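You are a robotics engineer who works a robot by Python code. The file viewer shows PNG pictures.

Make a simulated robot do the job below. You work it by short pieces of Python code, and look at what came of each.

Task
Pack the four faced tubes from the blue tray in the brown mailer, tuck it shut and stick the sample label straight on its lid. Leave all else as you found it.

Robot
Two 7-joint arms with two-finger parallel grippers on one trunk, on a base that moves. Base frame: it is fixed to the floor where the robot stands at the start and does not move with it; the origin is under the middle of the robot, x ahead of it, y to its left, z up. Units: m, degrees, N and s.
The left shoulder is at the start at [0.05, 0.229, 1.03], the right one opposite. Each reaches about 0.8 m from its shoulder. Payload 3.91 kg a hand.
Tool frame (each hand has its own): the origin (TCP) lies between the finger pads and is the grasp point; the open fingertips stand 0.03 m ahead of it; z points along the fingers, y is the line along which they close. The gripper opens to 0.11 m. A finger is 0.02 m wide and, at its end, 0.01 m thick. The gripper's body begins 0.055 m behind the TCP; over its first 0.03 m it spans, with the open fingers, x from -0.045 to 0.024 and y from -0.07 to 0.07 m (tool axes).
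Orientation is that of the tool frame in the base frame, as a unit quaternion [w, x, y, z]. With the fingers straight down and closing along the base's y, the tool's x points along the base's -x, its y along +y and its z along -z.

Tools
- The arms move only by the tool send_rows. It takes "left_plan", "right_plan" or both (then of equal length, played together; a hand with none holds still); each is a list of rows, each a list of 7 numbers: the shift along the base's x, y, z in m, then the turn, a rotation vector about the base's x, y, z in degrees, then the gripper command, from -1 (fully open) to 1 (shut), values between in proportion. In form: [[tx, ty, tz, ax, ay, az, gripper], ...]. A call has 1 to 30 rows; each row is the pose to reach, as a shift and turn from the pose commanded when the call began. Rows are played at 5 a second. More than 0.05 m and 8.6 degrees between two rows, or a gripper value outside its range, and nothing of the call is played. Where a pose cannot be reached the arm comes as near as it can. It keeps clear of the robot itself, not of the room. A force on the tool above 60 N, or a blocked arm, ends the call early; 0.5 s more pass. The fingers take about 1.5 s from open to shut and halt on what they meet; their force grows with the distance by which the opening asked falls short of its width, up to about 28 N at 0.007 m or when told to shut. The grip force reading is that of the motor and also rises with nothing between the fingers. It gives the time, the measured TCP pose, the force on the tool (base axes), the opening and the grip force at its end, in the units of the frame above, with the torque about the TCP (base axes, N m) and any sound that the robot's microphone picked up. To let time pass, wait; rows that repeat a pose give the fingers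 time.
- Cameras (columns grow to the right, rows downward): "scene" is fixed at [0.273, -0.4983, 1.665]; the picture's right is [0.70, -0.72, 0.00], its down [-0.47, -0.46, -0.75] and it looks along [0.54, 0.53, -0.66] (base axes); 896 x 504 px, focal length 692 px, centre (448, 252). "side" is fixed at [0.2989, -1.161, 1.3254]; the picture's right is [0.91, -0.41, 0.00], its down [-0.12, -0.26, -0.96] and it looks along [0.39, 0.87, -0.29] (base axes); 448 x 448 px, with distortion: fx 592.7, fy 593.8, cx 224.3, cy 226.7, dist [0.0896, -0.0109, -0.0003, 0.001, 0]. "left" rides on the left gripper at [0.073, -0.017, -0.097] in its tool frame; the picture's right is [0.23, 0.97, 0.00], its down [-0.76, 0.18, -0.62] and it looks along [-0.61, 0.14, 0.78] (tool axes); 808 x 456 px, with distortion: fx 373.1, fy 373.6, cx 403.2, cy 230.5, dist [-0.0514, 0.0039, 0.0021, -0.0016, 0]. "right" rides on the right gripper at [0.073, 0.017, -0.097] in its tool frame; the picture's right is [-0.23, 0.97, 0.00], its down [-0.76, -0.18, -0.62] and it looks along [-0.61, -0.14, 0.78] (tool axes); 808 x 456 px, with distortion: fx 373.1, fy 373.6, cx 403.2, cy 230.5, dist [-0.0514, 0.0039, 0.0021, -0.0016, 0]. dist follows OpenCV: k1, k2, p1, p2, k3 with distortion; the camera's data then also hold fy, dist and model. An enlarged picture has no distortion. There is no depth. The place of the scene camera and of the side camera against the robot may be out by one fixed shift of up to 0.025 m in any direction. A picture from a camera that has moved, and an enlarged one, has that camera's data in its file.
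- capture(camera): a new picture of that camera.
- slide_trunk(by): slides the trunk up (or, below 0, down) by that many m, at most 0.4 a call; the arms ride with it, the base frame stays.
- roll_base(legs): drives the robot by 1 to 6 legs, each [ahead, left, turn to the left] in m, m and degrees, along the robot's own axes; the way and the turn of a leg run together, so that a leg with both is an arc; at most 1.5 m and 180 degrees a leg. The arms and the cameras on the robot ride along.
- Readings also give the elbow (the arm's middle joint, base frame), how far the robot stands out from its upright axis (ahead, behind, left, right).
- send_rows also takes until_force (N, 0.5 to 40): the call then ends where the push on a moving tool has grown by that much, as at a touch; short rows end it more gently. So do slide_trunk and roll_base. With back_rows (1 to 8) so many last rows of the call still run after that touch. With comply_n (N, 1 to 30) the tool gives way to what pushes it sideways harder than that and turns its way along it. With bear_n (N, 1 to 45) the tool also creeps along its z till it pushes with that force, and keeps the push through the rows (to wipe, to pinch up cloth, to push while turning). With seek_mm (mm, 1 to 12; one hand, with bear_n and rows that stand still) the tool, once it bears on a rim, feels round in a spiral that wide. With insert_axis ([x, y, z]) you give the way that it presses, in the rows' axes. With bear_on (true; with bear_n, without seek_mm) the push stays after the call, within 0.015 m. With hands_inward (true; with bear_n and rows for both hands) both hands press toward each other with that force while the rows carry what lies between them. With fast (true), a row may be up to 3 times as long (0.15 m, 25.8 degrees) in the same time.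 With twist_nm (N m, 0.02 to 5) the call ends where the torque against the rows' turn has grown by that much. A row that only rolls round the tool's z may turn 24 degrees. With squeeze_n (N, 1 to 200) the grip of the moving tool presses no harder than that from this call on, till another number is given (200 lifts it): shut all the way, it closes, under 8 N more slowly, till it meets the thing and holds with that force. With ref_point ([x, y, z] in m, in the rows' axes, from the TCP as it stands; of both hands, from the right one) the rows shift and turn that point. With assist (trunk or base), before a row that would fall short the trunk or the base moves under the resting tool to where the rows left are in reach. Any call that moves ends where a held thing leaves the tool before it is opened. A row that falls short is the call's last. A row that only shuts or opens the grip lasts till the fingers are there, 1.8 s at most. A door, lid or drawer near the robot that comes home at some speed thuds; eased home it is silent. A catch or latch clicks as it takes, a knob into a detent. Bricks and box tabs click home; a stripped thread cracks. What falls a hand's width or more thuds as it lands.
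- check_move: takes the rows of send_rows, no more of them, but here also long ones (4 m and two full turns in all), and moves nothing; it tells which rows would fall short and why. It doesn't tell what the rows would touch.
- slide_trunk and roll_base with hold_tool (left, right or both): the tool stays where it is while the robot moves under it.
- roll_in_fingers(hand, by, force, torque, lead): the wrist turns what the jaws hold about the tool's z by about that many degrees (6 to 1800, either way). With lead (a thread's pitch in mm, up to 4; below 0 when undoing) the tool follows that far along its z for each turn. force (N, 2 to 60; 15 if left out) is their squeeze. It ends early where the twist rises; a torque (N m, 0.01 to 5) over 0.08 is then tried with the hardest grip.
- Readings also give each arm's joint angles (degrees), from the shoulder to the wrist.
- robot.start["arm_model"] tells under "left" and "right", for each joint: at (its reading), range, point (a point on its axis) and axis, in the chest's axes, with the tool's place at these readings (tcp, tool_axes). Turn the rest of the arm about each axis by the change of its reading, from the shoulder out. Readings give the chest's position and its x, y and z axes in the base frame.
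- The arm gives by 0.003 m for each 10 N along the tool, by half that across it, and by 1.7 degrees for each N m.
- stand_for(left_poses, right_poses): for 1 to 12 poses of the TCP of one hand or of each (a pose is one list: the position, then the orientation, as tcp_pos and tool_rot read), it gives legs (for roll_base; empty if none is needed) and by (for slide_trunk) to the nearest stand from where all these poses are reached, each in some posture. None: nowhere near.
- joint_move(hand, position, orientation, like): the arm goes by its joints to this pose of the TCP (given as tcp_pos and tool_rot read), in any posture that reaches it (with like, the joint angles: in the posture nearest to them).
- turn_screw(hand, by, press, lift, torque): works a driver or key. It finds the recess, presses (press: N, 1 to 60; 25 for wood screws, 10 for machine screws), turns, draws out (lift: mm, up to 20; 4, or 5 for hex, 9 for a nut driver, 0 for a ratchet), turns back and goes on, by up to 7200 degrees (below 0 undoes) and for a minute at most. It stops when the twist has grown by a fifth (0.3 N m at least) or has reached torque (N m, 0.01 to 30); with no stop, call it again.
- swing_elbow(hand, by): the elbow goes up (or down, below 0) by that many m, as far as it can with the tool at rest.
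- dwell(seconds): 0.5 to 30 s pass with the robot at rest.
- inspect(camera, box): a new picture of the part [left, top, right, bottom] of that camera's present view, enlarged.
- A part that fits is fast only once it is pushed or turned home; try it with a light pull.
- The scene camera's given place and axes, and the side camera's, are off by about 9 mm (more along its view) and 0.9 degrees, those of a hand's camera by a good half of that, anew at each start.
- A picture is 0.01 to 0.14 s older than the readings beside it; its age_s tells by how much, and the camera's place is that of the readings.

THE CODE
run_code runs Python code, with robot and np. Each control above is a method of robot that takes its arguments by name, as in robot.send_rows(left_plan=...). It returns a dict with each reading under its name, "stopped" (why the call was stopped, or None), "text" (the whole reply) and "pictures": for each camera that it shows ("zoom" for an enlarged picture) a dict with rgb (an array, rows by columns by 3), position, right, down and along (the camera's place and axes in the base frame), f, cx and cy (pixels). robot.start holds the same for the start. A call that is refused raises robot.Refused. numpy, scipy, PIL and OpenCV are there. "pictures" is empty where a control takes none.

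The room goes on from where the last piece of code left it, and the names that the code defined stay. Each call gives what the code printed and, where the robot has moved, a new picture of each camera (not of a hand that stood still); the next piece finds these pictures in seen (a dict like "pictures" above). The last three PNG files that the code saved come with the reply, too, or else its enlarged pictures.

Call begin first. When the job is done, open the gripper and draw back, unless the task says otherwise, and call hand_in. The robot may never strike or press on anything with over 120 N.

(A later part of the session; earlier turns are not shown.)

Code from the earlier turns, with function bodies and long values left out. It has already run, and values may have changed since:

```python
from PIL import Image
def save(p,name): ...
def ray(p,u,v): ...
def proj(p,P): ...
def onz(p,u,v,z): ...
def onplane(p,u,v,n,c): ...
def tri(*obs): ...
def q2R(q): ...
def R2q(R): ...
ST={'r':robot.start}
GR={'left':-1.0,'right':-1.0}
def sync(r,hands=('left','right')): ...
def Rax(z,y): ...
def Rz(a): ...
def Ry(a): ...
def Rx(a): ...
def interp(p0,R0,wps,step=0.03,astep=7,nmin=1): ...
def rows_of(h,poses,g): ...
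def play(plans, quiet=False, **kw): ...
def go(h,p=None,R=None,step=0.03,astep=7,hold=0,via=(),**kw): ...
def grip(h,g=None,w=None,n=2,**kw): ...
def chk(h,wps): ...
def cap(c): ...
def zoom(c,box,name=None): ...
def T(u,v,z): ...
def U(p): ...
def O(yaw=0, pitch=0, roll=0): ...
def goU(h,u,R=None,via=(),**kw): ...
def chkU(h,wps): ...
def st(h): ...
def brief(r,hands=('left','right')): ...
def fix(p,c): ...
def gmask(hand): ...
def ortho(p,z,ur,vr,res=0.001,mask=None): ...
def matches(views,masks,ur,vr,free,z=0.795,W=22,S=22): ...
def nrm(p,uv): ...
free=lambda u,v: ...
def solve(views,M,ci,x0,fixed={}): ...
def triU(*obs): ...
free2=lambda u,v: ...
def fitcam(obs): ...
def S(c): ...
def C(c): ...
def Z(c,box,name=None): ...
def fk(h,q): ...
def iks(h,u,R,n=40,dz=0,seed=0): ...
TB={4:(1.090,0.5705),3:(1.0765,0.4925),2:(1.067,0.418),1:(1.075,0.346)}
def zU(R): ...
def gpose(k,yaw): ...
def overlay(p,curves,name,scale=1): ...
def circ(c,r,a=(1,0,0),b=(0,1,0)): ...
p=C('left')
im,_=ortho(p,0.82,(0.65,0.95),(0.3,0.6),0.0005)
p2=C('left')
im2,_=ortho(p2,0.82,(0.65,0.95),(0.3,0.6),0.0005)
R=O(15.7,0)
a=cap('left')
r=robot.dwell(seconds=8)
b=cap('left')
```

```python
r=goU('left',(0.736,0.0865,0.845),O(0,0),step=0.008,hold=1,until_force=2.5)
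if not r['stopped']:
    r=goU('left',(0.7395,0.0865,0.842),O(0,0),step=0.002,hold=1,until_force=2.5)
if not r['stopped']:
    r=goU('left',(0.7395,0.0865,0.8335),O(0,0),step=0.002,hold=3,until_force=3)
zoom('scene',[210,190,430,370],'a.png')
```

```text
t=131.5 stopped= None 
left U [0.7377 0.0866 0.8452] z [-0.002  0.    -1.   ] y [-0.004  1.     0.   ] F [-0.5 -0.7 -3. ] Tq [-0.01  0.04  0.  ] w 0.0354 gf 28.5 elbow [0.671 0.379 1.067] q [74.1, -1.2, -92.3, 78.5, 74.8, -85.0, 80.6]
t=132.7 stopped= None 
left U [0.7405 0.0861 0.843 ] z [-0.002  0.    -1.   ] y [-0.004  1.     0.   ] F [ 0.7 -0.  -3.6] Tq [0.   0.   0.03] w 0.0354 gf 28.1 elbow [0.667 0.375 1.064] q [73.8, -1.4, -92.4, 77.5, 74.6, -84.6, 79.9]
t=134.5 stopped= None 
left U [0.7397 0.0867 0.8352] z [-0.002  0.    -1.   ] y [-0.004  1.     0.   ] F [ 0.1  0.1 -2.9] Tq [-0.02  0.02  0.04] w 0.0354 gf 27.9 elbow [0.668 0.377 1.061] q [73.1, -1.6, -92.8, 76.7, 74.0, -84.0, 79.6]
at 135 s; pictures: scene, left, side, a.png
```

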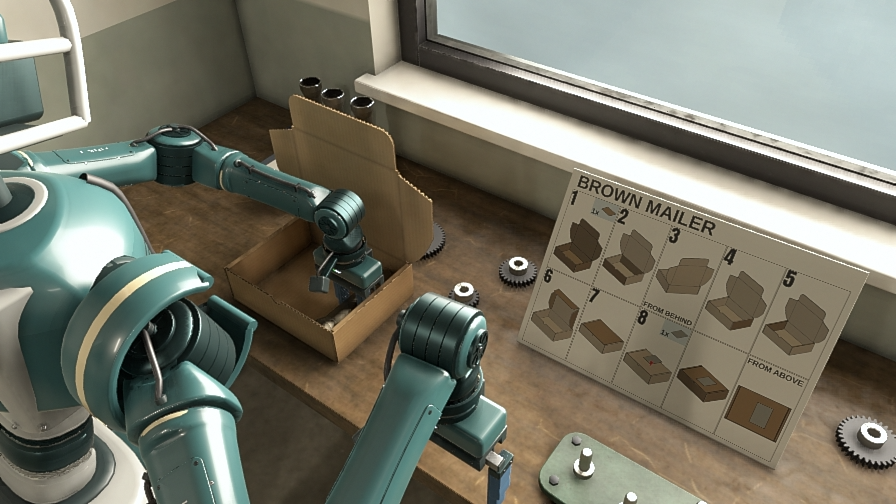

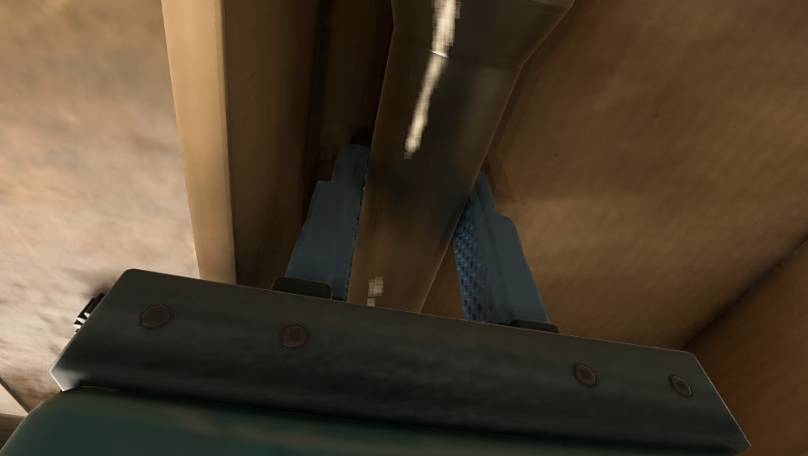

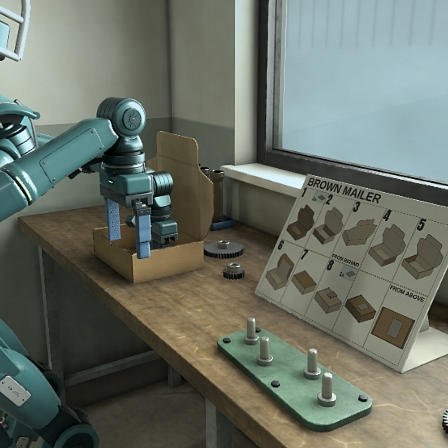

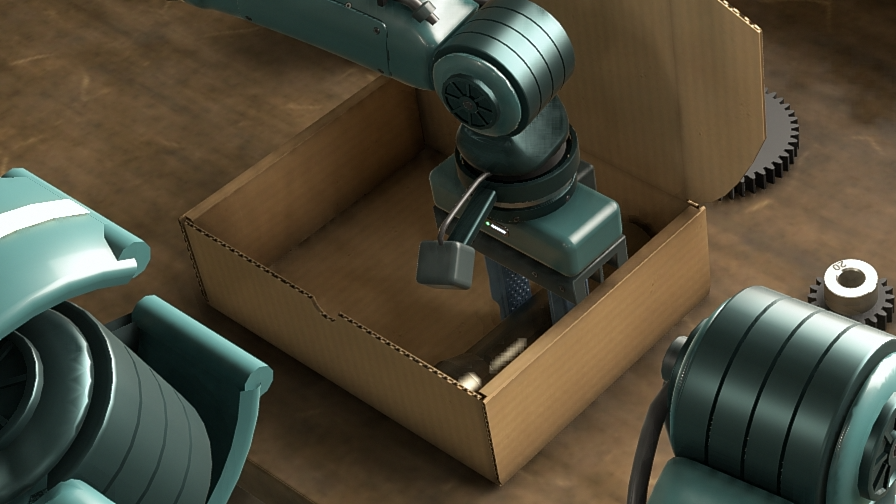

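```python
r=goU('left',(0.7395,0.0865,0.829),O(0,0),step=0.001,hold=3,until_force=2.5)
r=robot.dwell(seconds=0.6); ST['r']=r; st('left')
grip('left',w=0.044,n=4)
goU('left',(0.738,0.0865,0.93),O(0,0),step=0.012,quiet=True)
goU('left',(0.70,0.15,1.02),O(0,-12),hold=2,quiet=True)
grip('left',g=-1)
p=C('left'); im,_=ortho(p,0.823,(0.6,0.88),(0.0,0.34),0.0004); Image.fromarray(im).save('a.png')
```

```text
t=135.6 stopped= stopped in row 3 (left hand): the force on the tool changed by as much as was asked; the commanded pose now lies on the row's line, as far along as the tool got stopped in row 3 (left hand): the force on the tool changed by as much as was asked; the commanded pose now lies on the row's line, as far along as the tool got
left U [0.7396 0.0869 0.8352] z [-0.002  0.    -1.   ] y [-0.004  1.     0.   ] F [ 0.1  0.4 -2.4] Tq [0.02 0.05 0.01] w 0.0354 gf 28.2 elbow [0.668 0.377 1.061] q [73.0, -1.6, -92.8, 76.7, 74.0, -84.1, 79.5]
left U [0.7394 0.0845 0.8352] z [-0.002  0.    -1.   ] y [-0.004  1.     0.   ] F [-0.1 -0.2 -3.3] Tq [-0.    0.04  0.  ] w 0.0354 gf 27.5 elbow [0.666 0.373 1.061] q [73.0, -1.7, -92.8, 76.8, 73.9, -84.1, 79.7]
t=137.8 stopped= None 
left U [0.7394 0.0844 0.8352] z [-0.002  0.    -1.   ] y [-0.004  1.     0.   ] F [-0.2 -0.8 -0.4] Tq [0.03 0.03 0.02] w 0.0442 gf 0.0 elbow [0.666 0.373 1.061] q [73.0, -1.7, -92.8, 76.8, 73.9, -84.1, 79.6]
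t=142.6 stopped= None 
left U [0.7015 0.1486 1.0184] z [-0.205  0.004 -0.979] y [0.004 1.    0.003] F [-0.6  0.4  0.8] Tq [ 0.01  0.03 -0.02] w 0.1098 gf 0.1 elbow [0.679 0.439 1.157] q [89.2, 10.0, -80.6, 92.3, 101.6, -100.8, 83.8]
at 143 s; pictures: scene, left, side, a.png
```

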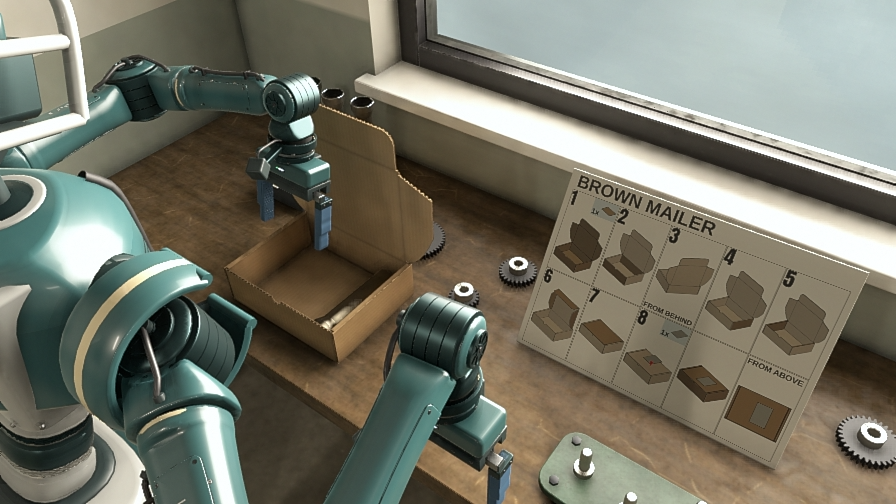

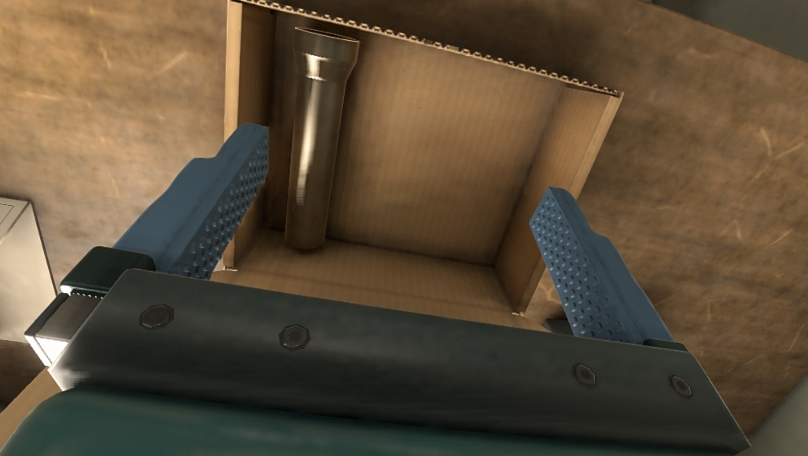

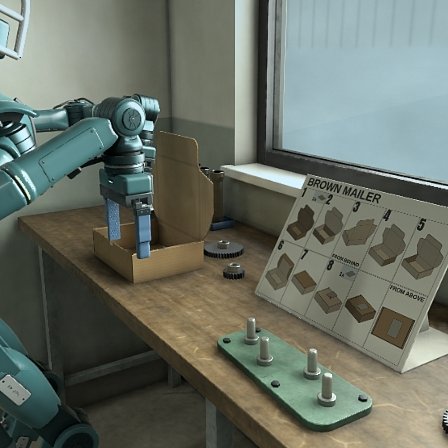

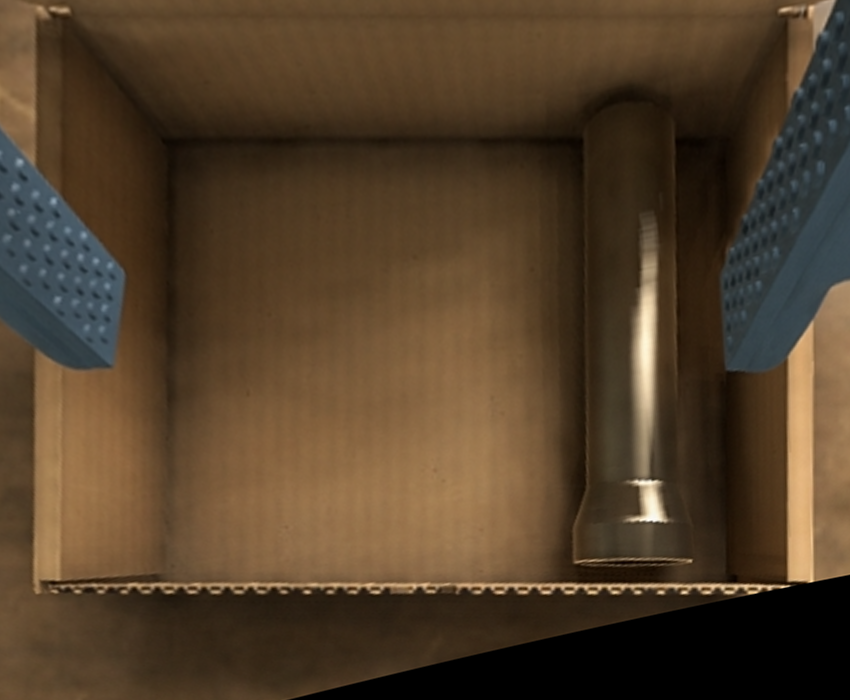

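```python
def to_tray():
    goU('left',(0.74,0.50,1.08),O(0,20),via=[((0.68,0.40,1.06),O(0,0))],quiet=True)
    return goU('left',(0.96,0.575,0.99),O(-5,78,180),via=[((0.85,0.54,1.08),O(0,40,90))],hold=1)
def gpose(k,yaw,z=0.92,d=0.012):
    R=O(yaw,78,180); G=np.array([*TB[k],z]); return G-d*zU(R),R
to_tray()
grip('left',w=0.056,quiet=True)
g,R=gpose(3,-8,0.923)
goU('left',g-0.075*zU(R)+[0,0,0.01],R,step=0.015,hold=2)
overlay(C('left'),[circ((*TB[k],0.978),0.0235) for k in (3,2,1)],'a.png')
zoom('scene',[180,50,400,220],'b.png')
```

```text
t=152.5 stopped= None 
left U [0.9618 0.5728 0.9872] z [ 0.973 -0.087 -0.212] y [-0.091 -0.996 -0.006] F [-0.2  0.1 -0.4] Tq [ 0.01  0.02 -0.02] w 0.1098 gf 0.2 elbow [0.489 0.583 0.934] q [24.4, 35.6, -2.4, 88.7, 43.4, -34.3, 172.7]
t=155.3 stopped= None 
left U [0.9916 0.5057 0.9503] z [ 0.969 -0.137 -0.207] y [-0.14 -0.99  0.  ] F [-0.2 -0.6 -0.1] Tq [-0.01  0.03  0.01] w 0.056 gf 0.0 elbow [0.528 0.481 0.896] q [27.5, 14.1, 6.8, 82.5, 38.7, -37.6, 152.8]
at 155 s; pictures: scene, left, side, a.png, b.png
```

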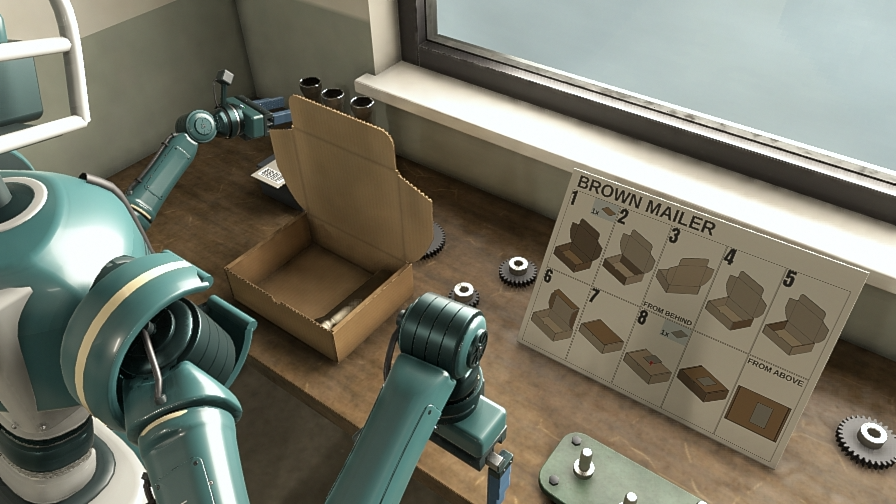

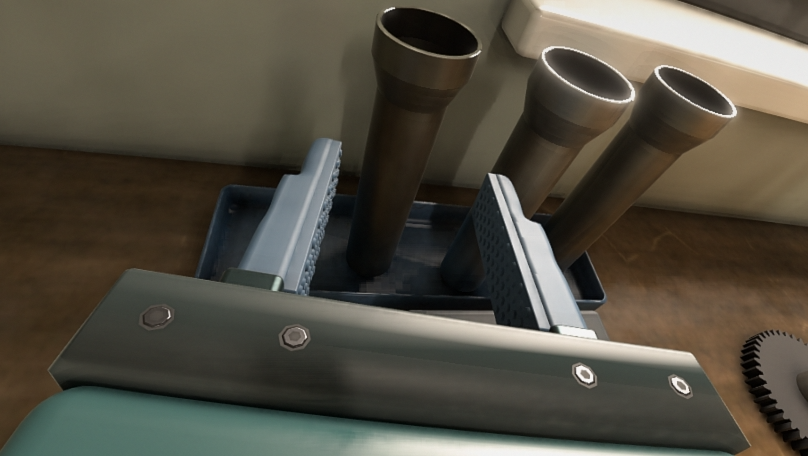

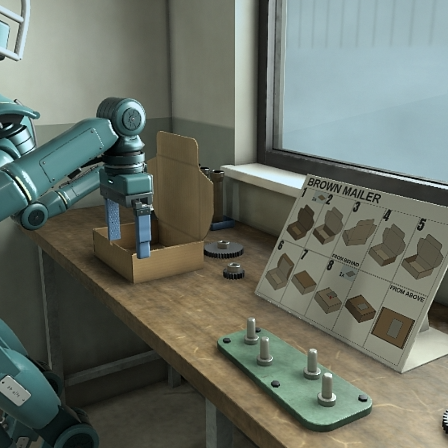

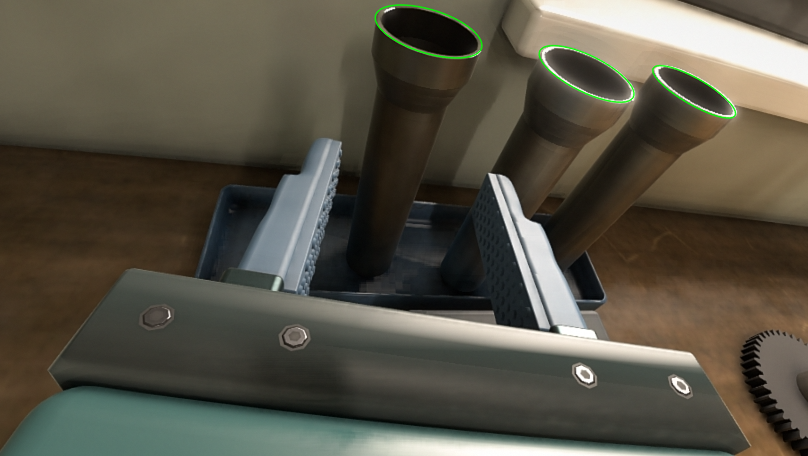

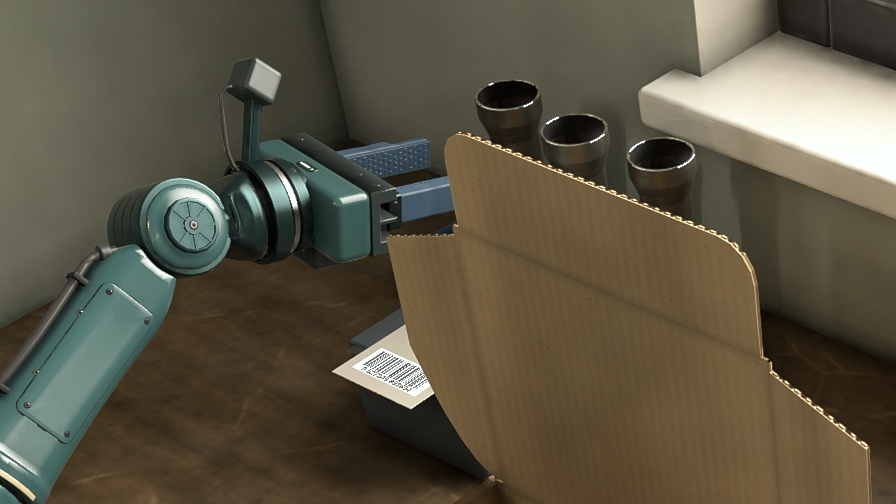

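```python
def elbow(h,by):
    r=robot.swing_elbow(hand=h,by=by); ST['r']=r; brief(r,[h]); return r
elbow('left',0.04)
r=goU('left',g,R,step=0.01,hold=2,until_force=5)
assert not r['stopped']
grip('left',g=1,n=3)
Rg=O(-8,78,180); Gs=np.array([1.078,0.568,0.923]); gs=Gs-0.012*zU(Rg)
goU('left',gs+[0,0,0.010],Rg,via=[(g+[0,0,0.010],None)],step=0.008,hold=2)
```

```text
t=156.8 stopped= None 
left U [0.9913 0.5051 0.9487] z [ 0.968 -0.142 -0.205] y [-0.145 -0.989  0.001] F [1.  0.1 0.6] Tq [ 0.05  0.   -0.03] w 0.056 gf 0.0 elbow [0.582 0.338 0.934] q [41.4, -14.6, 46.0, 82.6, 27.3, -56.4, 114.8]
t=160.6 stopped= None 
left U [1.0645 0.4946 0.9248] z [ 0.969 -0.14  -0.205] y [-0.142 -0.99   0.001] F [-1.1 -0.8  0.3] Tq [ 0.01 -0.01 -0.03] w 0.056 gf 0.1 elbow [0.619 0.381 0.964] q [49.4, -7.1, 43.2, 56.3, 32.2, -40.9, 109.4]
t=161.8 stopped= None 
left U [1.0644 0.4949 0.9249] z [ 0.969 -0.137 -0.207] y [-0.14 -0.99  0.  ] F [0.2 0.5 0.5] Tq [-0.02 -0.01 -0.02] w 0.0355 gf 27.9 elbow [0.619 0.381 0.964] q [49.4, -7.1, 43.2, 56.3, 32.2, -40.9, 109.4]
t=164.6 stopped= None 
left U [1.0668 0.5701 0.9355] z [ 0.969 -0.135 -0.207] y [-0.138 -0.99   0.002] F [-0.9 -0.1 -2.9] Tq [0.04 0.07 0.03] w 0.0355 gf 27.8 elbow [0.628 0.436 0.985] q [53.8, 3.4, 45.3, 46.8, 37.6, -44.1, 105.1]
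at 165 s; pictures: scene, left, side
```

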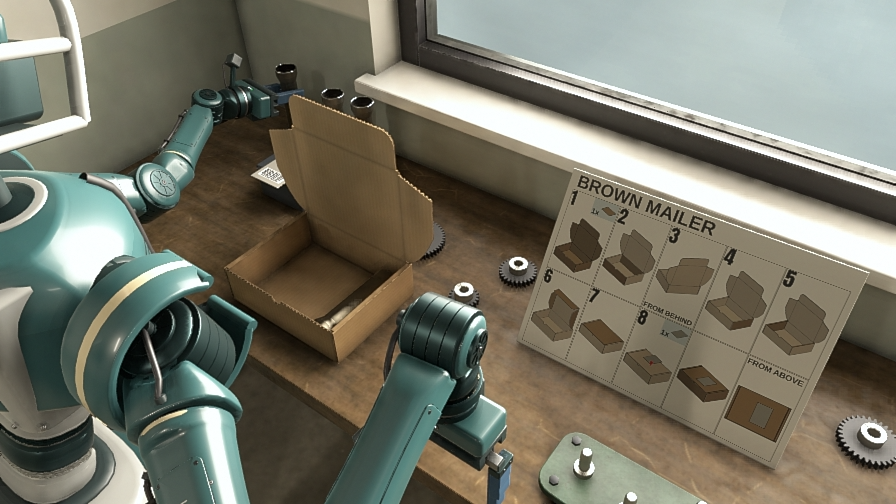

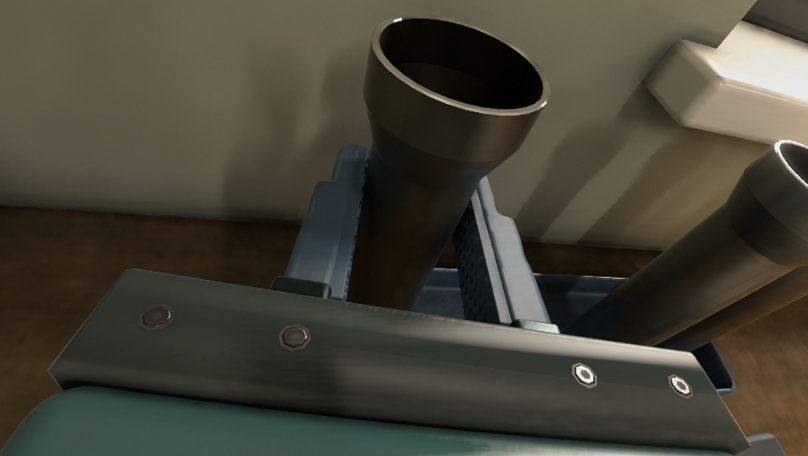

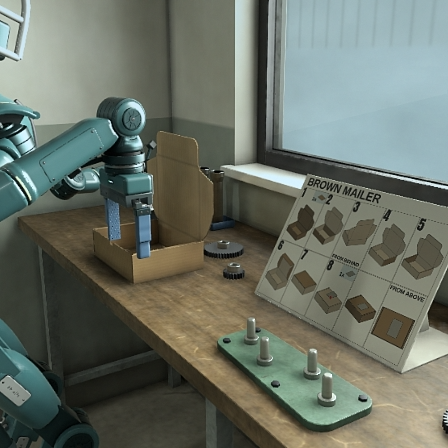

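```python
def regrip():
    goU('left',gs-[0,0,0.001],Rg,step=0.002,hold=3)
    grip('left',w=0.052,n=4,quiet=True)
    g2=np.array([1.078,0.568,0.894])-0.0115*zU(Rg)
    goU('left',g2,Rg,step=0.006,hold=3)
    overlay(C('left'),[circ((1.078,0.568,0.978),0.0235),circ((1.078,0.568,0.894),0.018)],'a.png')
    grip('left',g=1,n=3)
    goU('left',g2+[0,0,0.045],Rg,step=0.008,hold=2)
regrip()
```

```text
t=166.5 stopped= None 
left U [1.0668 0.5691 0.9257] z [ 0.97  -0.134 -0.204] y [-0.137 -0.991  0.   ] F [ 0.2 -0.   1.6] Tq [-0.03 -0.02  0.01] w 0.0355 gf 28.1 elbow [0.628 0.436 0.981] q [53.7, 3.7, 45.7, 44.6, 39.4, -42.8, 102.6]
t=169.8 stopped= None 
left U [1.068  0.5711 0.8952] z [ 0.97  -0.135 -0.204] y [-0.138 -0.99  -0.001] F [0.4 0.  0.1] Tq [-0.02  0.01 -0.02] w 0.0517 gf 0.2 elbow [0.627 0.447 0.984] q [53.7, 5.4, 47.2, 37.9, 44.9, -40.0, 94.8]
t=171.0 stopped= None 
left U [1.068  0.5709 0.8954] z [ 0.969 -0.135 -0.205] y [-0.138 -0.99  -0.001] F [-1.   0.1  0.3] Tq [ 0.01 -0.   -0.02] w 0.0354 gf 28.4 elbow [0.627 0.447 0.984] q [53.7, 5.4, 47.2, 37.9, 44.9, -40.0, 94.8]
t=172.7 stopped= None 
left U [1.0681 0.5679 0.9399] z [ 0.968 -0.138 -0.209] y [-0.141 -0.99   0.002] F [-0.2  0.3 -2.4] Tq [0.   0.   0.01] w 0.0354 gf 28.1 elbow [0.631 0.435 0.984] q [54.0, 3.1, 44.9, 47.3, 36.7, -44.3, 106.2]
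at 173 s; pictures: scene, left, side, a.png
```

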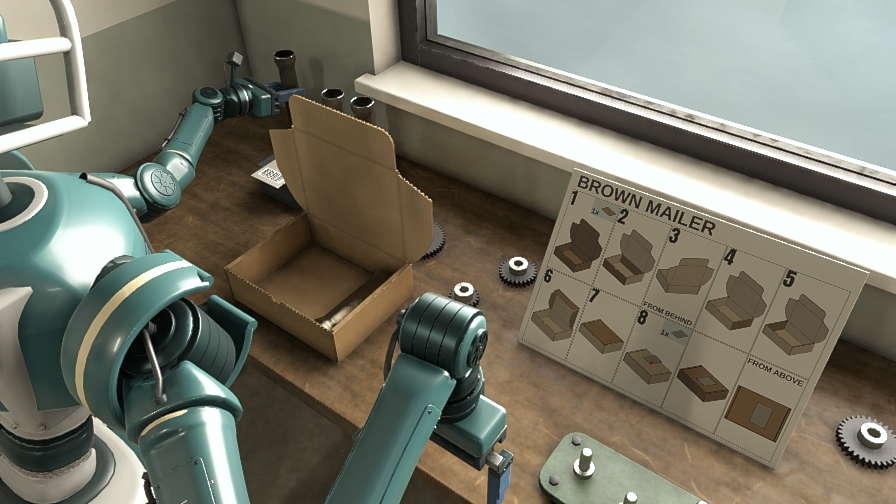

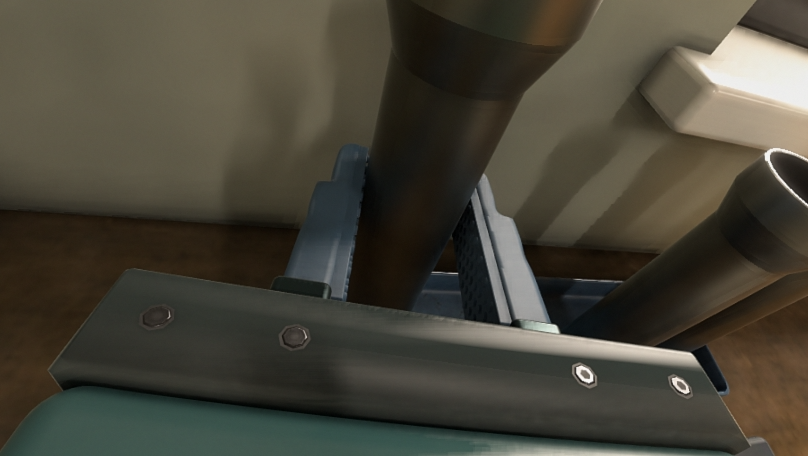

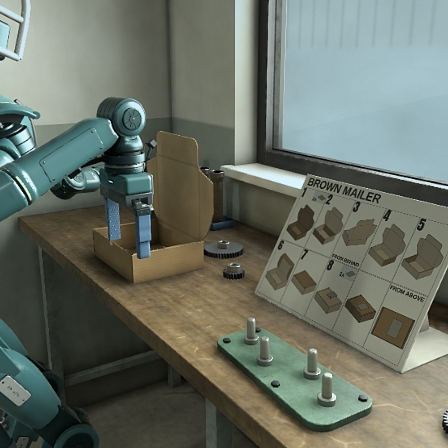

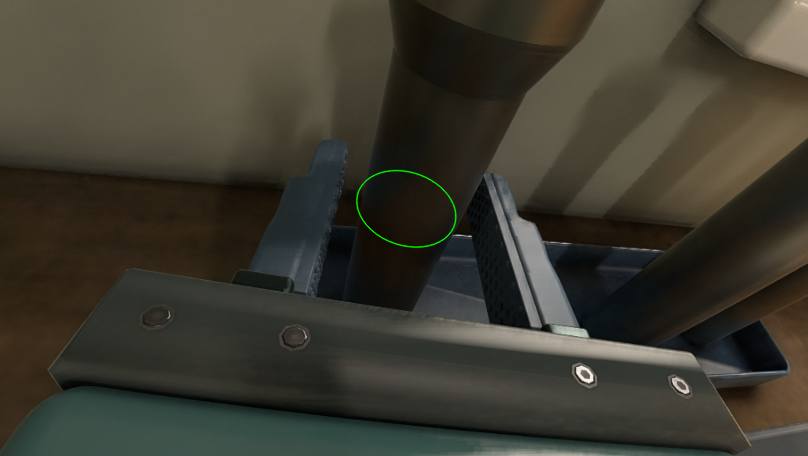

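```python
def strip(ps,name='a.png'):
    Image.fromarray(np.hstack([p['rgb'][:330,300:650] for p in ps])).save(name)
ps=[cap('left')]
goU('left',(1.06,0.57,1.0),Rg,step=0.015,quiet=True)
elbow('left',-0.05)
goU('left',(1.0,0.58,1.03),O(-8,74,180),step=0.015); ps.append(cap('left'))
chkU('left',[((0.84,0.57,1.02),O(0,42,90)),((0.72,0.52,0.97),O(0,10,0)),((0.72,0.14,0.94),O(0,10,0)),((0.738,0.14,0.835),O(0,10,0))])
goU('left',(0.92,0.575,1.03),O(-4,58,135),step=0.02,astep=5); ps.append(cap('left'))
goU('left',(0.84,0.57,1.02),O(0,42,90),step=0.02,astep=5); ps.append(cap('left'))
strip(ps)
```

```text
t=174.8 stopped= None left hand out of reach, approached as far as the arm can: row 1
left U [1.0605 0.5718 0.9986] z [ 0.968 -0.138 -0.209] y [-0.141 -0.99   0.002] F [-0.   1.  -2.3] Tq [0.02 0.04 0.02] w 0.0354 gf 27.9 elbow [0.619 0.453 0.981] q [51.5, 7.4, 29.6, 57.2, 36.8, -47.0, 125.3]
t=176.1 stopped= None 
left U [1.0023 0.5808 1.0274] z [ 0.952 -0.131 -0.276] y [-0.137 -0.991 -0.003] F [-0.3 -0.2 -2.4] Tq [-0.03  0.01  0.02] w 0.0354 gf 28.0 elbow [0.596 0.456 0.949] q [44.5, 7.4, 29.3, 78.2, 30.7, -62.0, 137.4]
every row is in reach
t=178.5 stopped= None 
left U [0.9208 0.5733 1.0292] z [ 0.842 -0.067 -0.535] y [-0.431 -0.679 -0.594] F [ 0.6 -0.1 -2.9] Tq [-0.01  0.01  0.03] w 0.0354 gf 28.0 elbow [0.554 0.513 0.926] q [35.0, 19.2, 16.5, 97.8, 27.9, -81.5, 119.1]
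t=180.9 stopped= None 
left U [0.8404 0.5689 1.0187] z [ 0.663 -0.003 -0.749] y [-0.749  0.002 -0.663] F [-0.8 -0.2 -3.1] Tq [-0.    0.04  0.01] w 0.0354 gf 28.1 elbow [0.506 0.585 0.942] q [28.7, 35.5, 7.8, 110.2, 37.0, -97.9, 95.2]
at 181 s; pictures: scene, left, side, a.png
```

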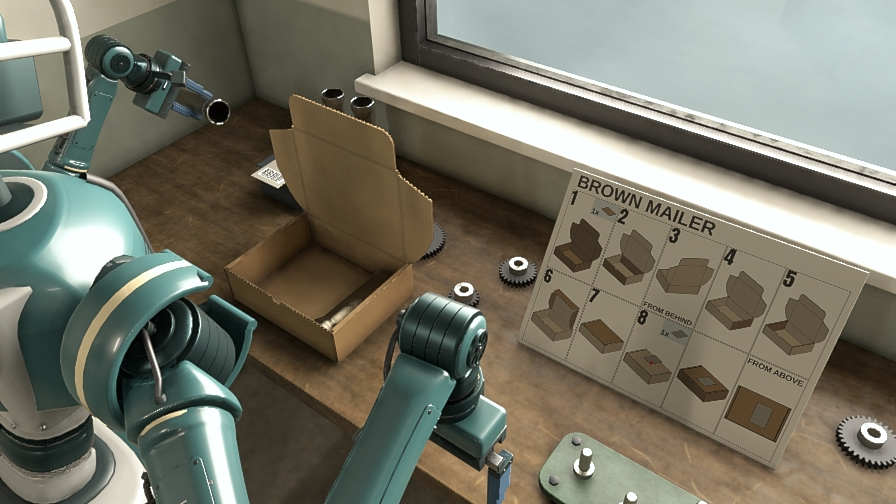

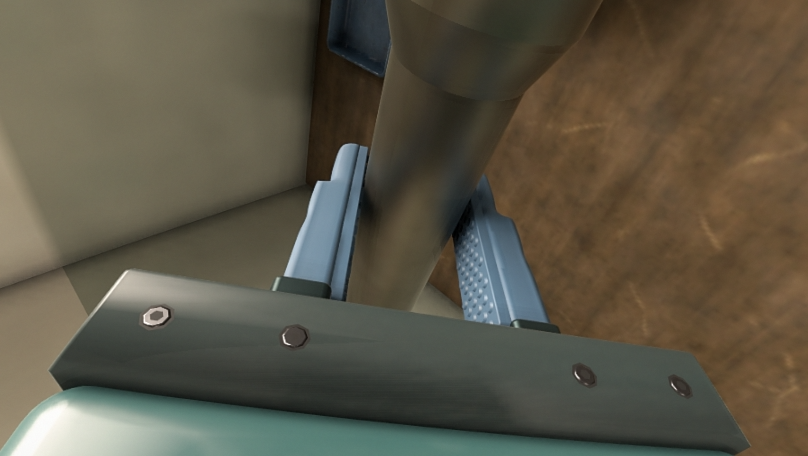

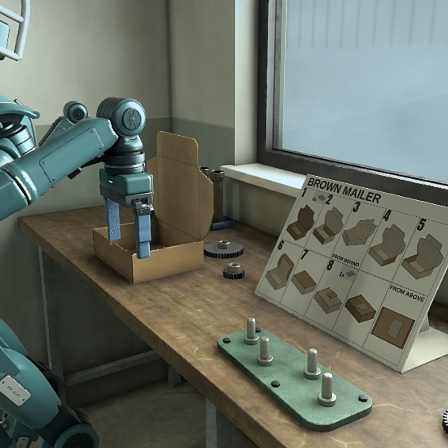

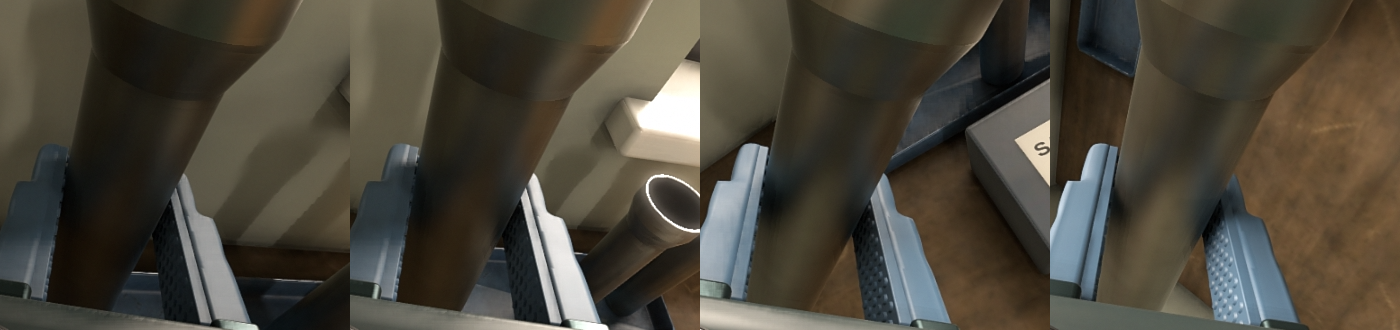

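```python
ps=[]
goU('left',(0.78,0.55,0.98),O(0,28,50),step=0.02,astep=5); ps.append(cap('left'))
goU('left',(0.74,0.53,0.95),O(0,18,22),step=0.02,astep=5); ps.append(cap('left'))
goU('left',(0.72,0.50,0.94),O(0,10,0),step=0.02,astep=5); ps.append(cap('left'))
elbow('left',0.12); ps.append(cap('left'))
strip(ps)
```

```text
t=183.2 stopped= None 
left U [0.7817 0.549  0.9793] z [ 0.469  0.004 -0.883] y [-0.676  0.645 -0.356] F [-0.3  0.1 -2.4] Tq [-0.04  0.06 -0.02] w 0.0354 gf 27.5 elbow [0.463 0.639 0.976] q [22.1, 49.7, -0.7, 116.8, 50.5, -101.0, 70.5]
t=184.7 stopped= None 
left U [0.7424 0.5287 0.9508] z [ 0.307 -0.002 -0.952] y [-0.353  0.928 -0.116] F [-0.6 -0.4 -2.8] Tq [-0.02  0.04 -0.01] w 0.0354 gf 28.1 elbow [0.446 0.665 1.005] q [20.3, 57.8, -8.9, 120.4, 59.2, -101.0, 52.1]
t=186.1 stopped= None 
left U [0.7194 0.4996 0.9394] z [ 0.178 -0.002 -0.984] y [ 0.005  1.    -0.001] F [ 0.8  0.8 -2.5] Tq [-0.   -0.02 -0.03] w 0.0354 gf 27.9 elbow [0.46  0.672 1.029] q [29.5, 62.1, -23.5, 121.8, 66.6, -101.8, 39.1]
t=188.3 stopped= None 
left U [0.7197 0.5    0.9376] z [ 0.174  0.001 -0.985] y [0.001 1.    0.001] F [ 0.1 -0.6 -3.1] Tq [ 0.    0.03 -0.04] w 0.0354 gf 27.7 elbow [0.462 0.696 1.147] q [87.3, 76.0, -92.6, 121.8, 79.4, -78.9, 46.4]
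at 188 s; pictures: scene, left, side, a.png
```

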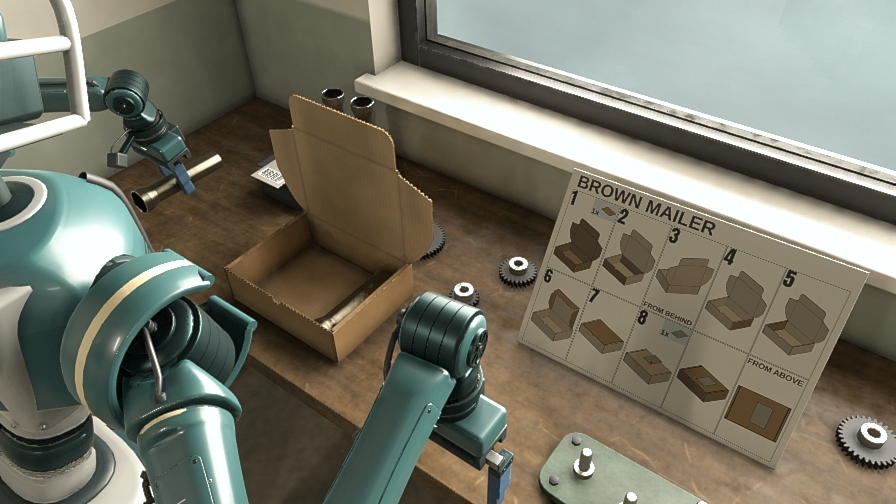

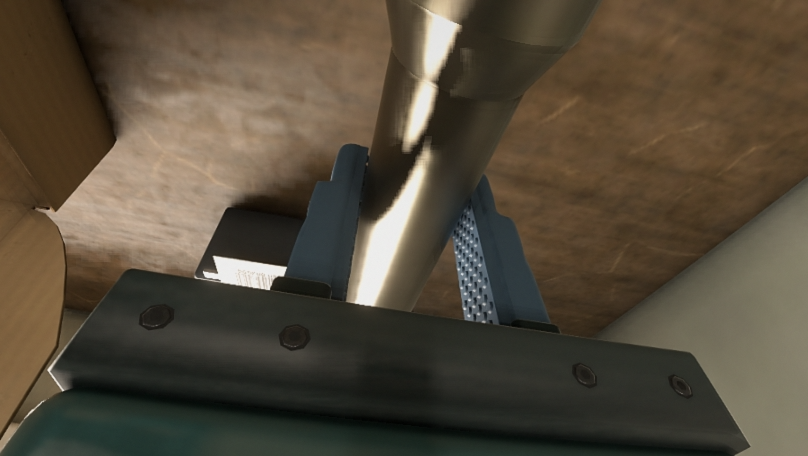

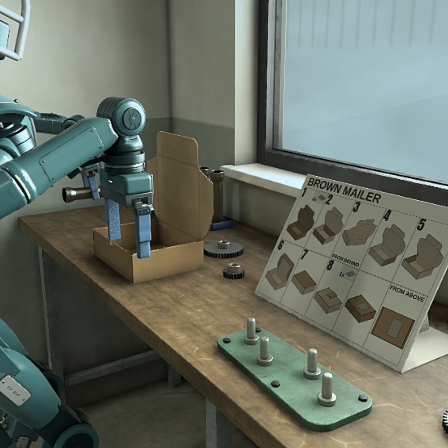

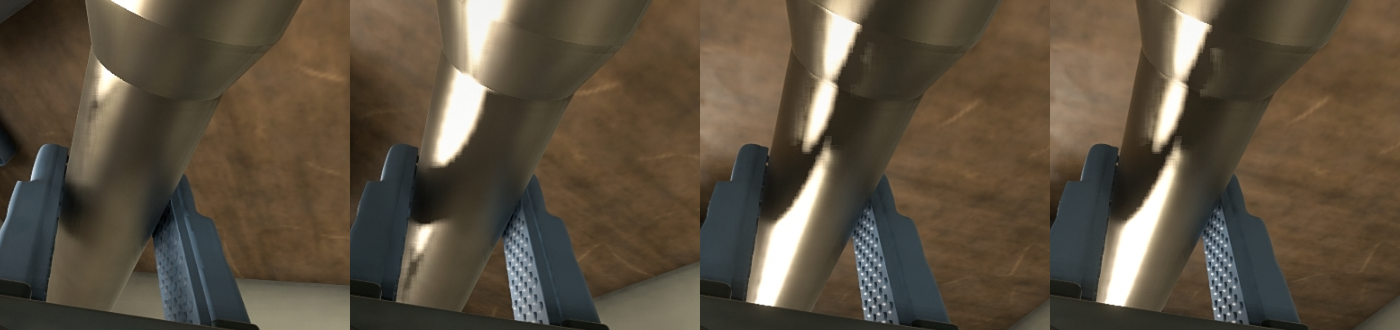

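```python
Rp=O(0,10,0)
goU('left',(0.72,0.14,0.94),Rp,step=0.02,quiet=True)
goU('left',(0.734,0.14,0.925),Rp,step=0.01,hold=2)
p=C('left'); im,_=ortho(p,0.823,(0.6,0.88),(0.0,0.34),0.0004); Image.fromarray(im).save('a.png')
zoom('scene',[210,190,430,370],'b.png')
```

```text
t=193.4 stopped= None 
left U [0.7329 0.1409 0.9236] z [ 0.174  0.001 -0.985] y [0.001 1.    0.001] F [ 0.4 -0.6 -2.2] Tq [0.05 0.06 0.02] w 0.0354 gf 28.2 elbow [0.676 0.437 1.13 ] q [86.6, 10.1, -93.4, 99.8, 75.9, -86.6, 90.1]
at 193 s; pictures: scene, left, side, a.png, b.png
```

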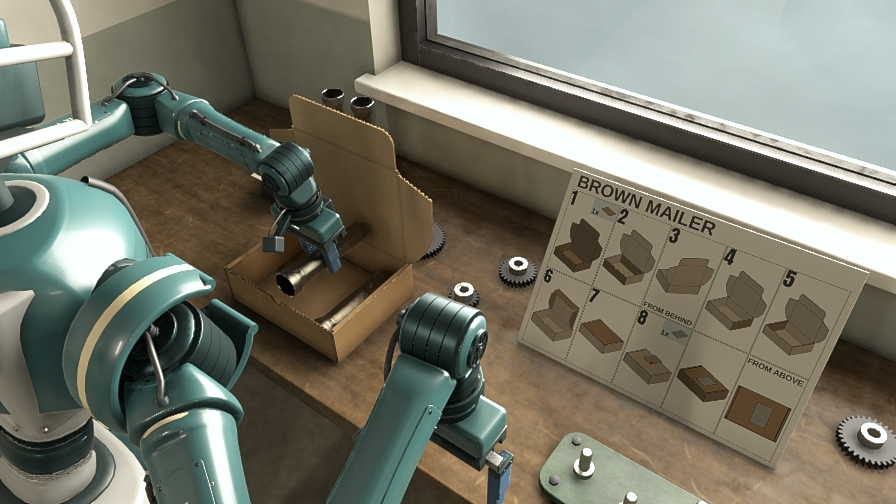

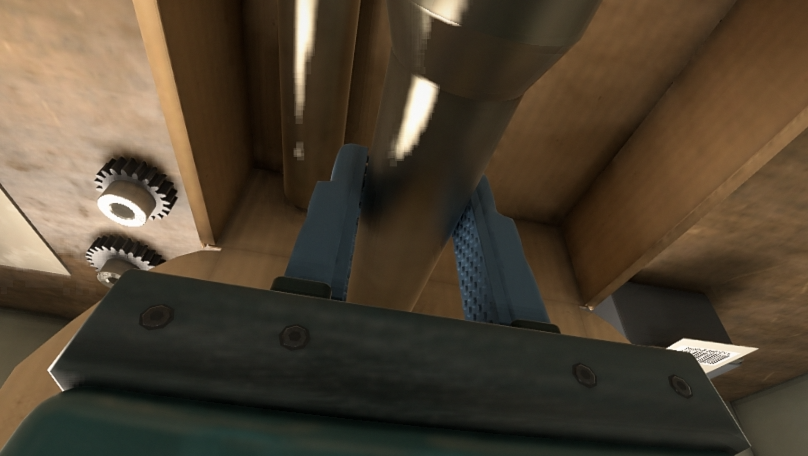

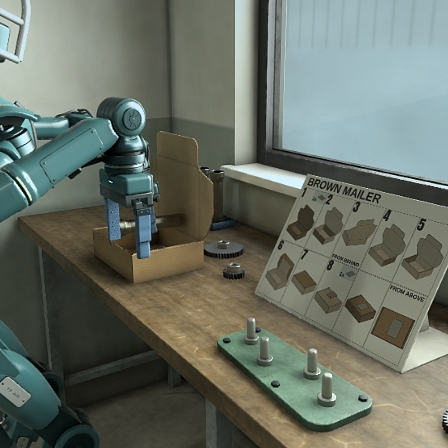

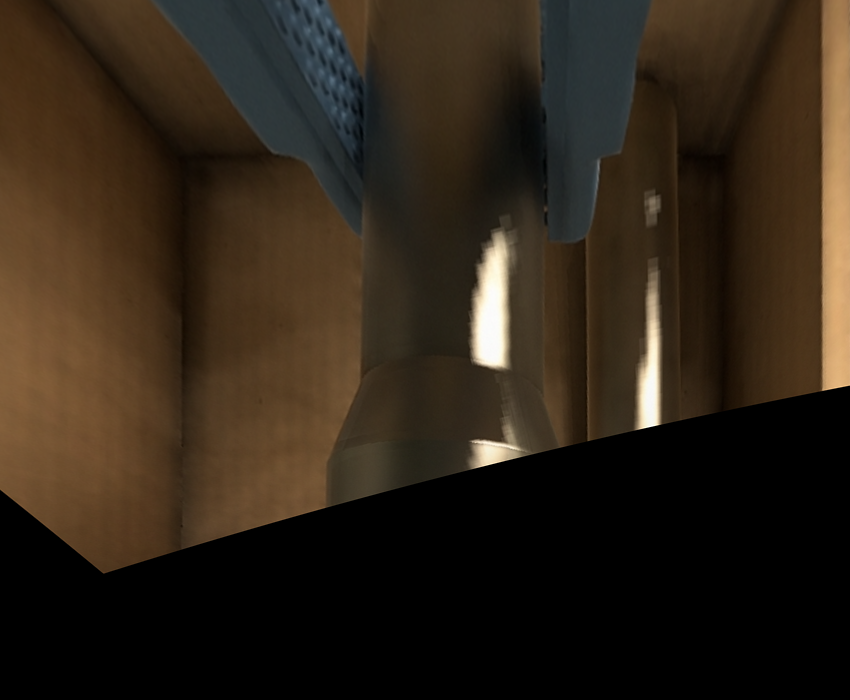

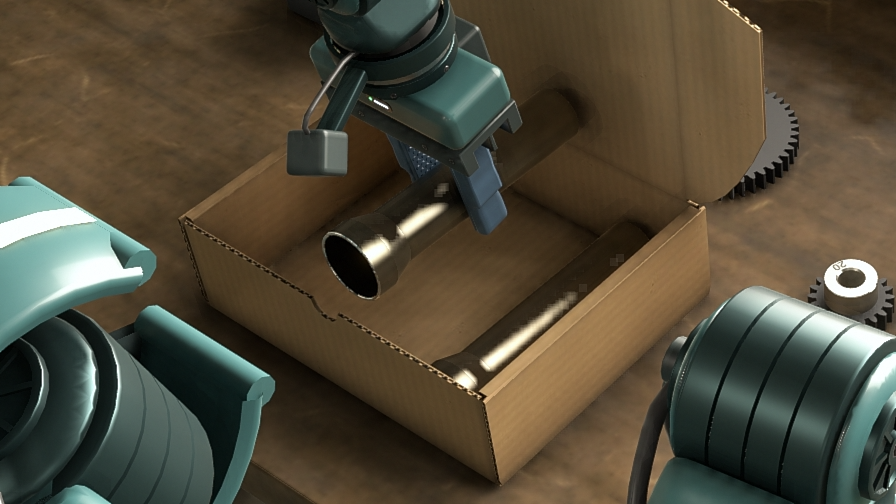

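```python
def place(v):
    r=goU('left',(0.735,v,0.845),Rp,step=0.008,hold=1,until_force=4.5)
    if r['stopped']: return False
    r=goU('left',(0.7388,v,0.841),Rp,step=0.002,hold=1,until_force=4.5)
    r=goU('left',(0.7388,v,0.8325),Rp,step=0.002,hold=4,until_force=5)
    grip('left',w=0.043,n=4)
    goU('left',(0.725,v,0.93),Rp,step=0.012,quiet=True)
    GR['left']=-1
    goU('left',(0.70,0.17,1.03),O(0,-12),hold=3,quiet=True)
    p=C('left'); im,_=ortho(p,0.823,(0.6,0.88),(0.0,0.34),0.0004); Image.fromarray(im).save('a.png')
    return True
place(0.139)
```

```text
t=197.0 stopped= None 
left U [0.7349 0.1403 0.8443] z [ 0.174  0.001 -0.985] y [0.003 1.    0.001] F [-0.7  0.  -2.4] Tq [-0.02 -0.01  0.01] w 0.0354 gf 27.9 elbow [0.675 0.433 1.089] q [78.8, 9.0, -99.8, 95.4, 67.5, -79.7, 89.8]
t=198.0 stopped= None 
left U [0.7389 0.1388 0.8387] z [ 0.174  0.001 -0.985] y [0.003 1.    0.001] F [ 0.1  0.5 -2.7] Tq [-0.01  0.    0.04] w 0.0354 gf 28.2 elbow [0.673 0.431 1.085] q [78.4, 8.7, -99.9, 94.3, 67.2, -79.2, 89.2]
t=199.7 stopped= stopped in row 6 (left hand): the force on the tool changed by as much as was asked; the commanded pose now lies on the row's line, as far along as the tool got stopped in row 6 (left hand): the force on the tool changed by as much as was asked; the commanded pose now lies on the row's line, as far along as the tool got
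left U [0.7393 0.1387 0.8367] z [ 0.174  0.001 -0.985] y [0.003 1.    0.001] F [-0.3 -0.5 -3.3] Tq [0.01 0.08 0.03] w 0.0354 gf 28.2 elbow [0.673 0.429 1.081] q [78.0, 8.6, -100.0, 93.9, 66.9, -78.9, 88.9]
t=200.9 stopped= None 
left U [0.7393 0.1387 0.8367] z [ 0.174  0.001 -0.985] y [0.003 1.    0.001] F [ 1.  -0.1  0.8] Tq [-0.02  0.02 -0.03] w 0.0427 gf 0.1 elbow [0.673 0.429 1.081] q [78.0, 8.6, -100.0, 93.8, 66.9, -78.9, 88.9]
at 205 s; pictures: scene, left, side, a.png
```

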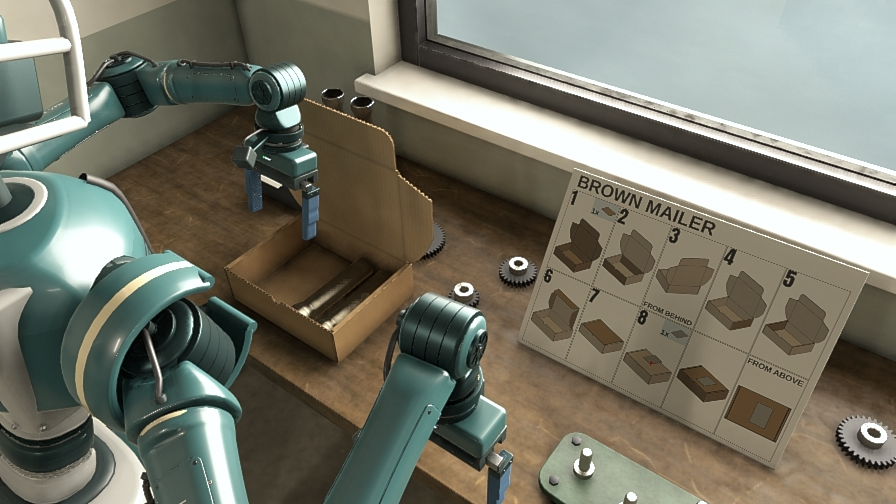

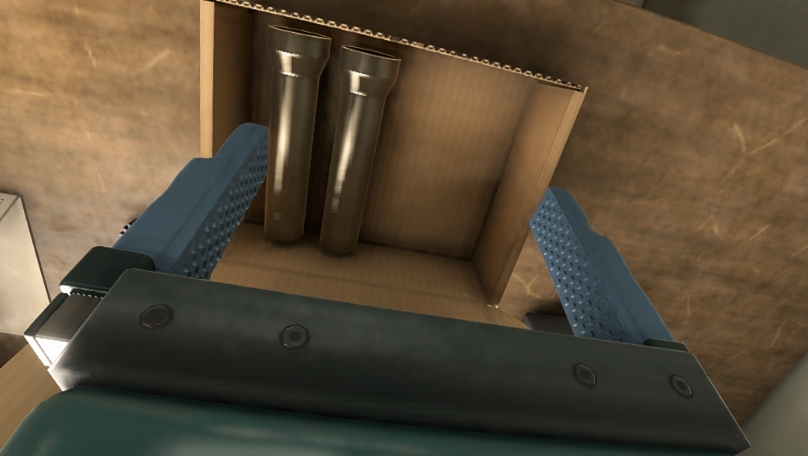

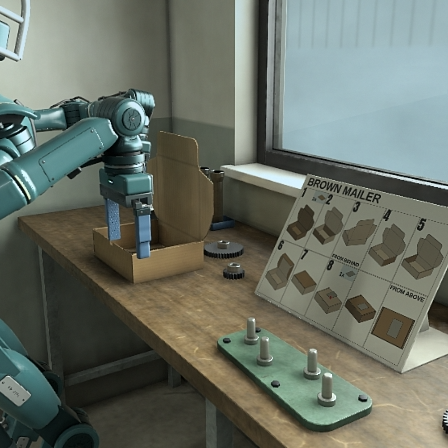

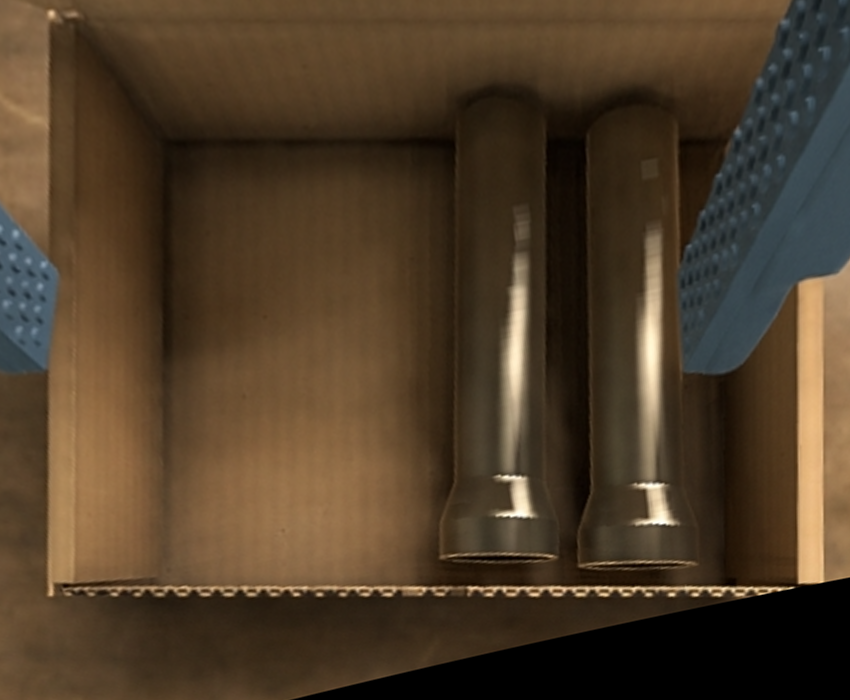

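```python
to_tray()
grip('left',w=0.054,quiet=True)
g,R=gpose(2,-22,0.923)
goU('left',g-0.06*zU(R)+[0,0,0.02],R,step=0.015,hold=2)
overlay(C('left'),[circ((*TB[k],0.978),0.0235) for k in (2,1)],'a.png')
```

```text
t=213.9 stopped= None 
left U [0.9605 0.576  0.9896] z [ 0.974 -0.081 -0.211] y [-0.083 -0.997 -0.   ] F [-0.3 -0.1 -0.5] Tq [-0.02  0.03 -0.02] w 0.1101 gf 0.1 elbow [0.491 0.583 0.93 ] q [24.4, 35.7, -1.8, 89.2, 43.1, -35.2, 173.4]
t=217.5 stopped= None 
left U [1.0024 0.4461 0.9568] z [ 0.906 -0.366 -0.211] y [-0.375 -0.927 -0.004] F [0.  0.  0.1] Tq [0.01 0.03 0.  ] w 0.0545 gf 0.0 elbow [0.546 0.5   0.913] q [31.9, 18.4, -2.3, 78.4, 56.0, -39.9, 143.5]
at 218 s; pictures: scene, left, side, a.png
```

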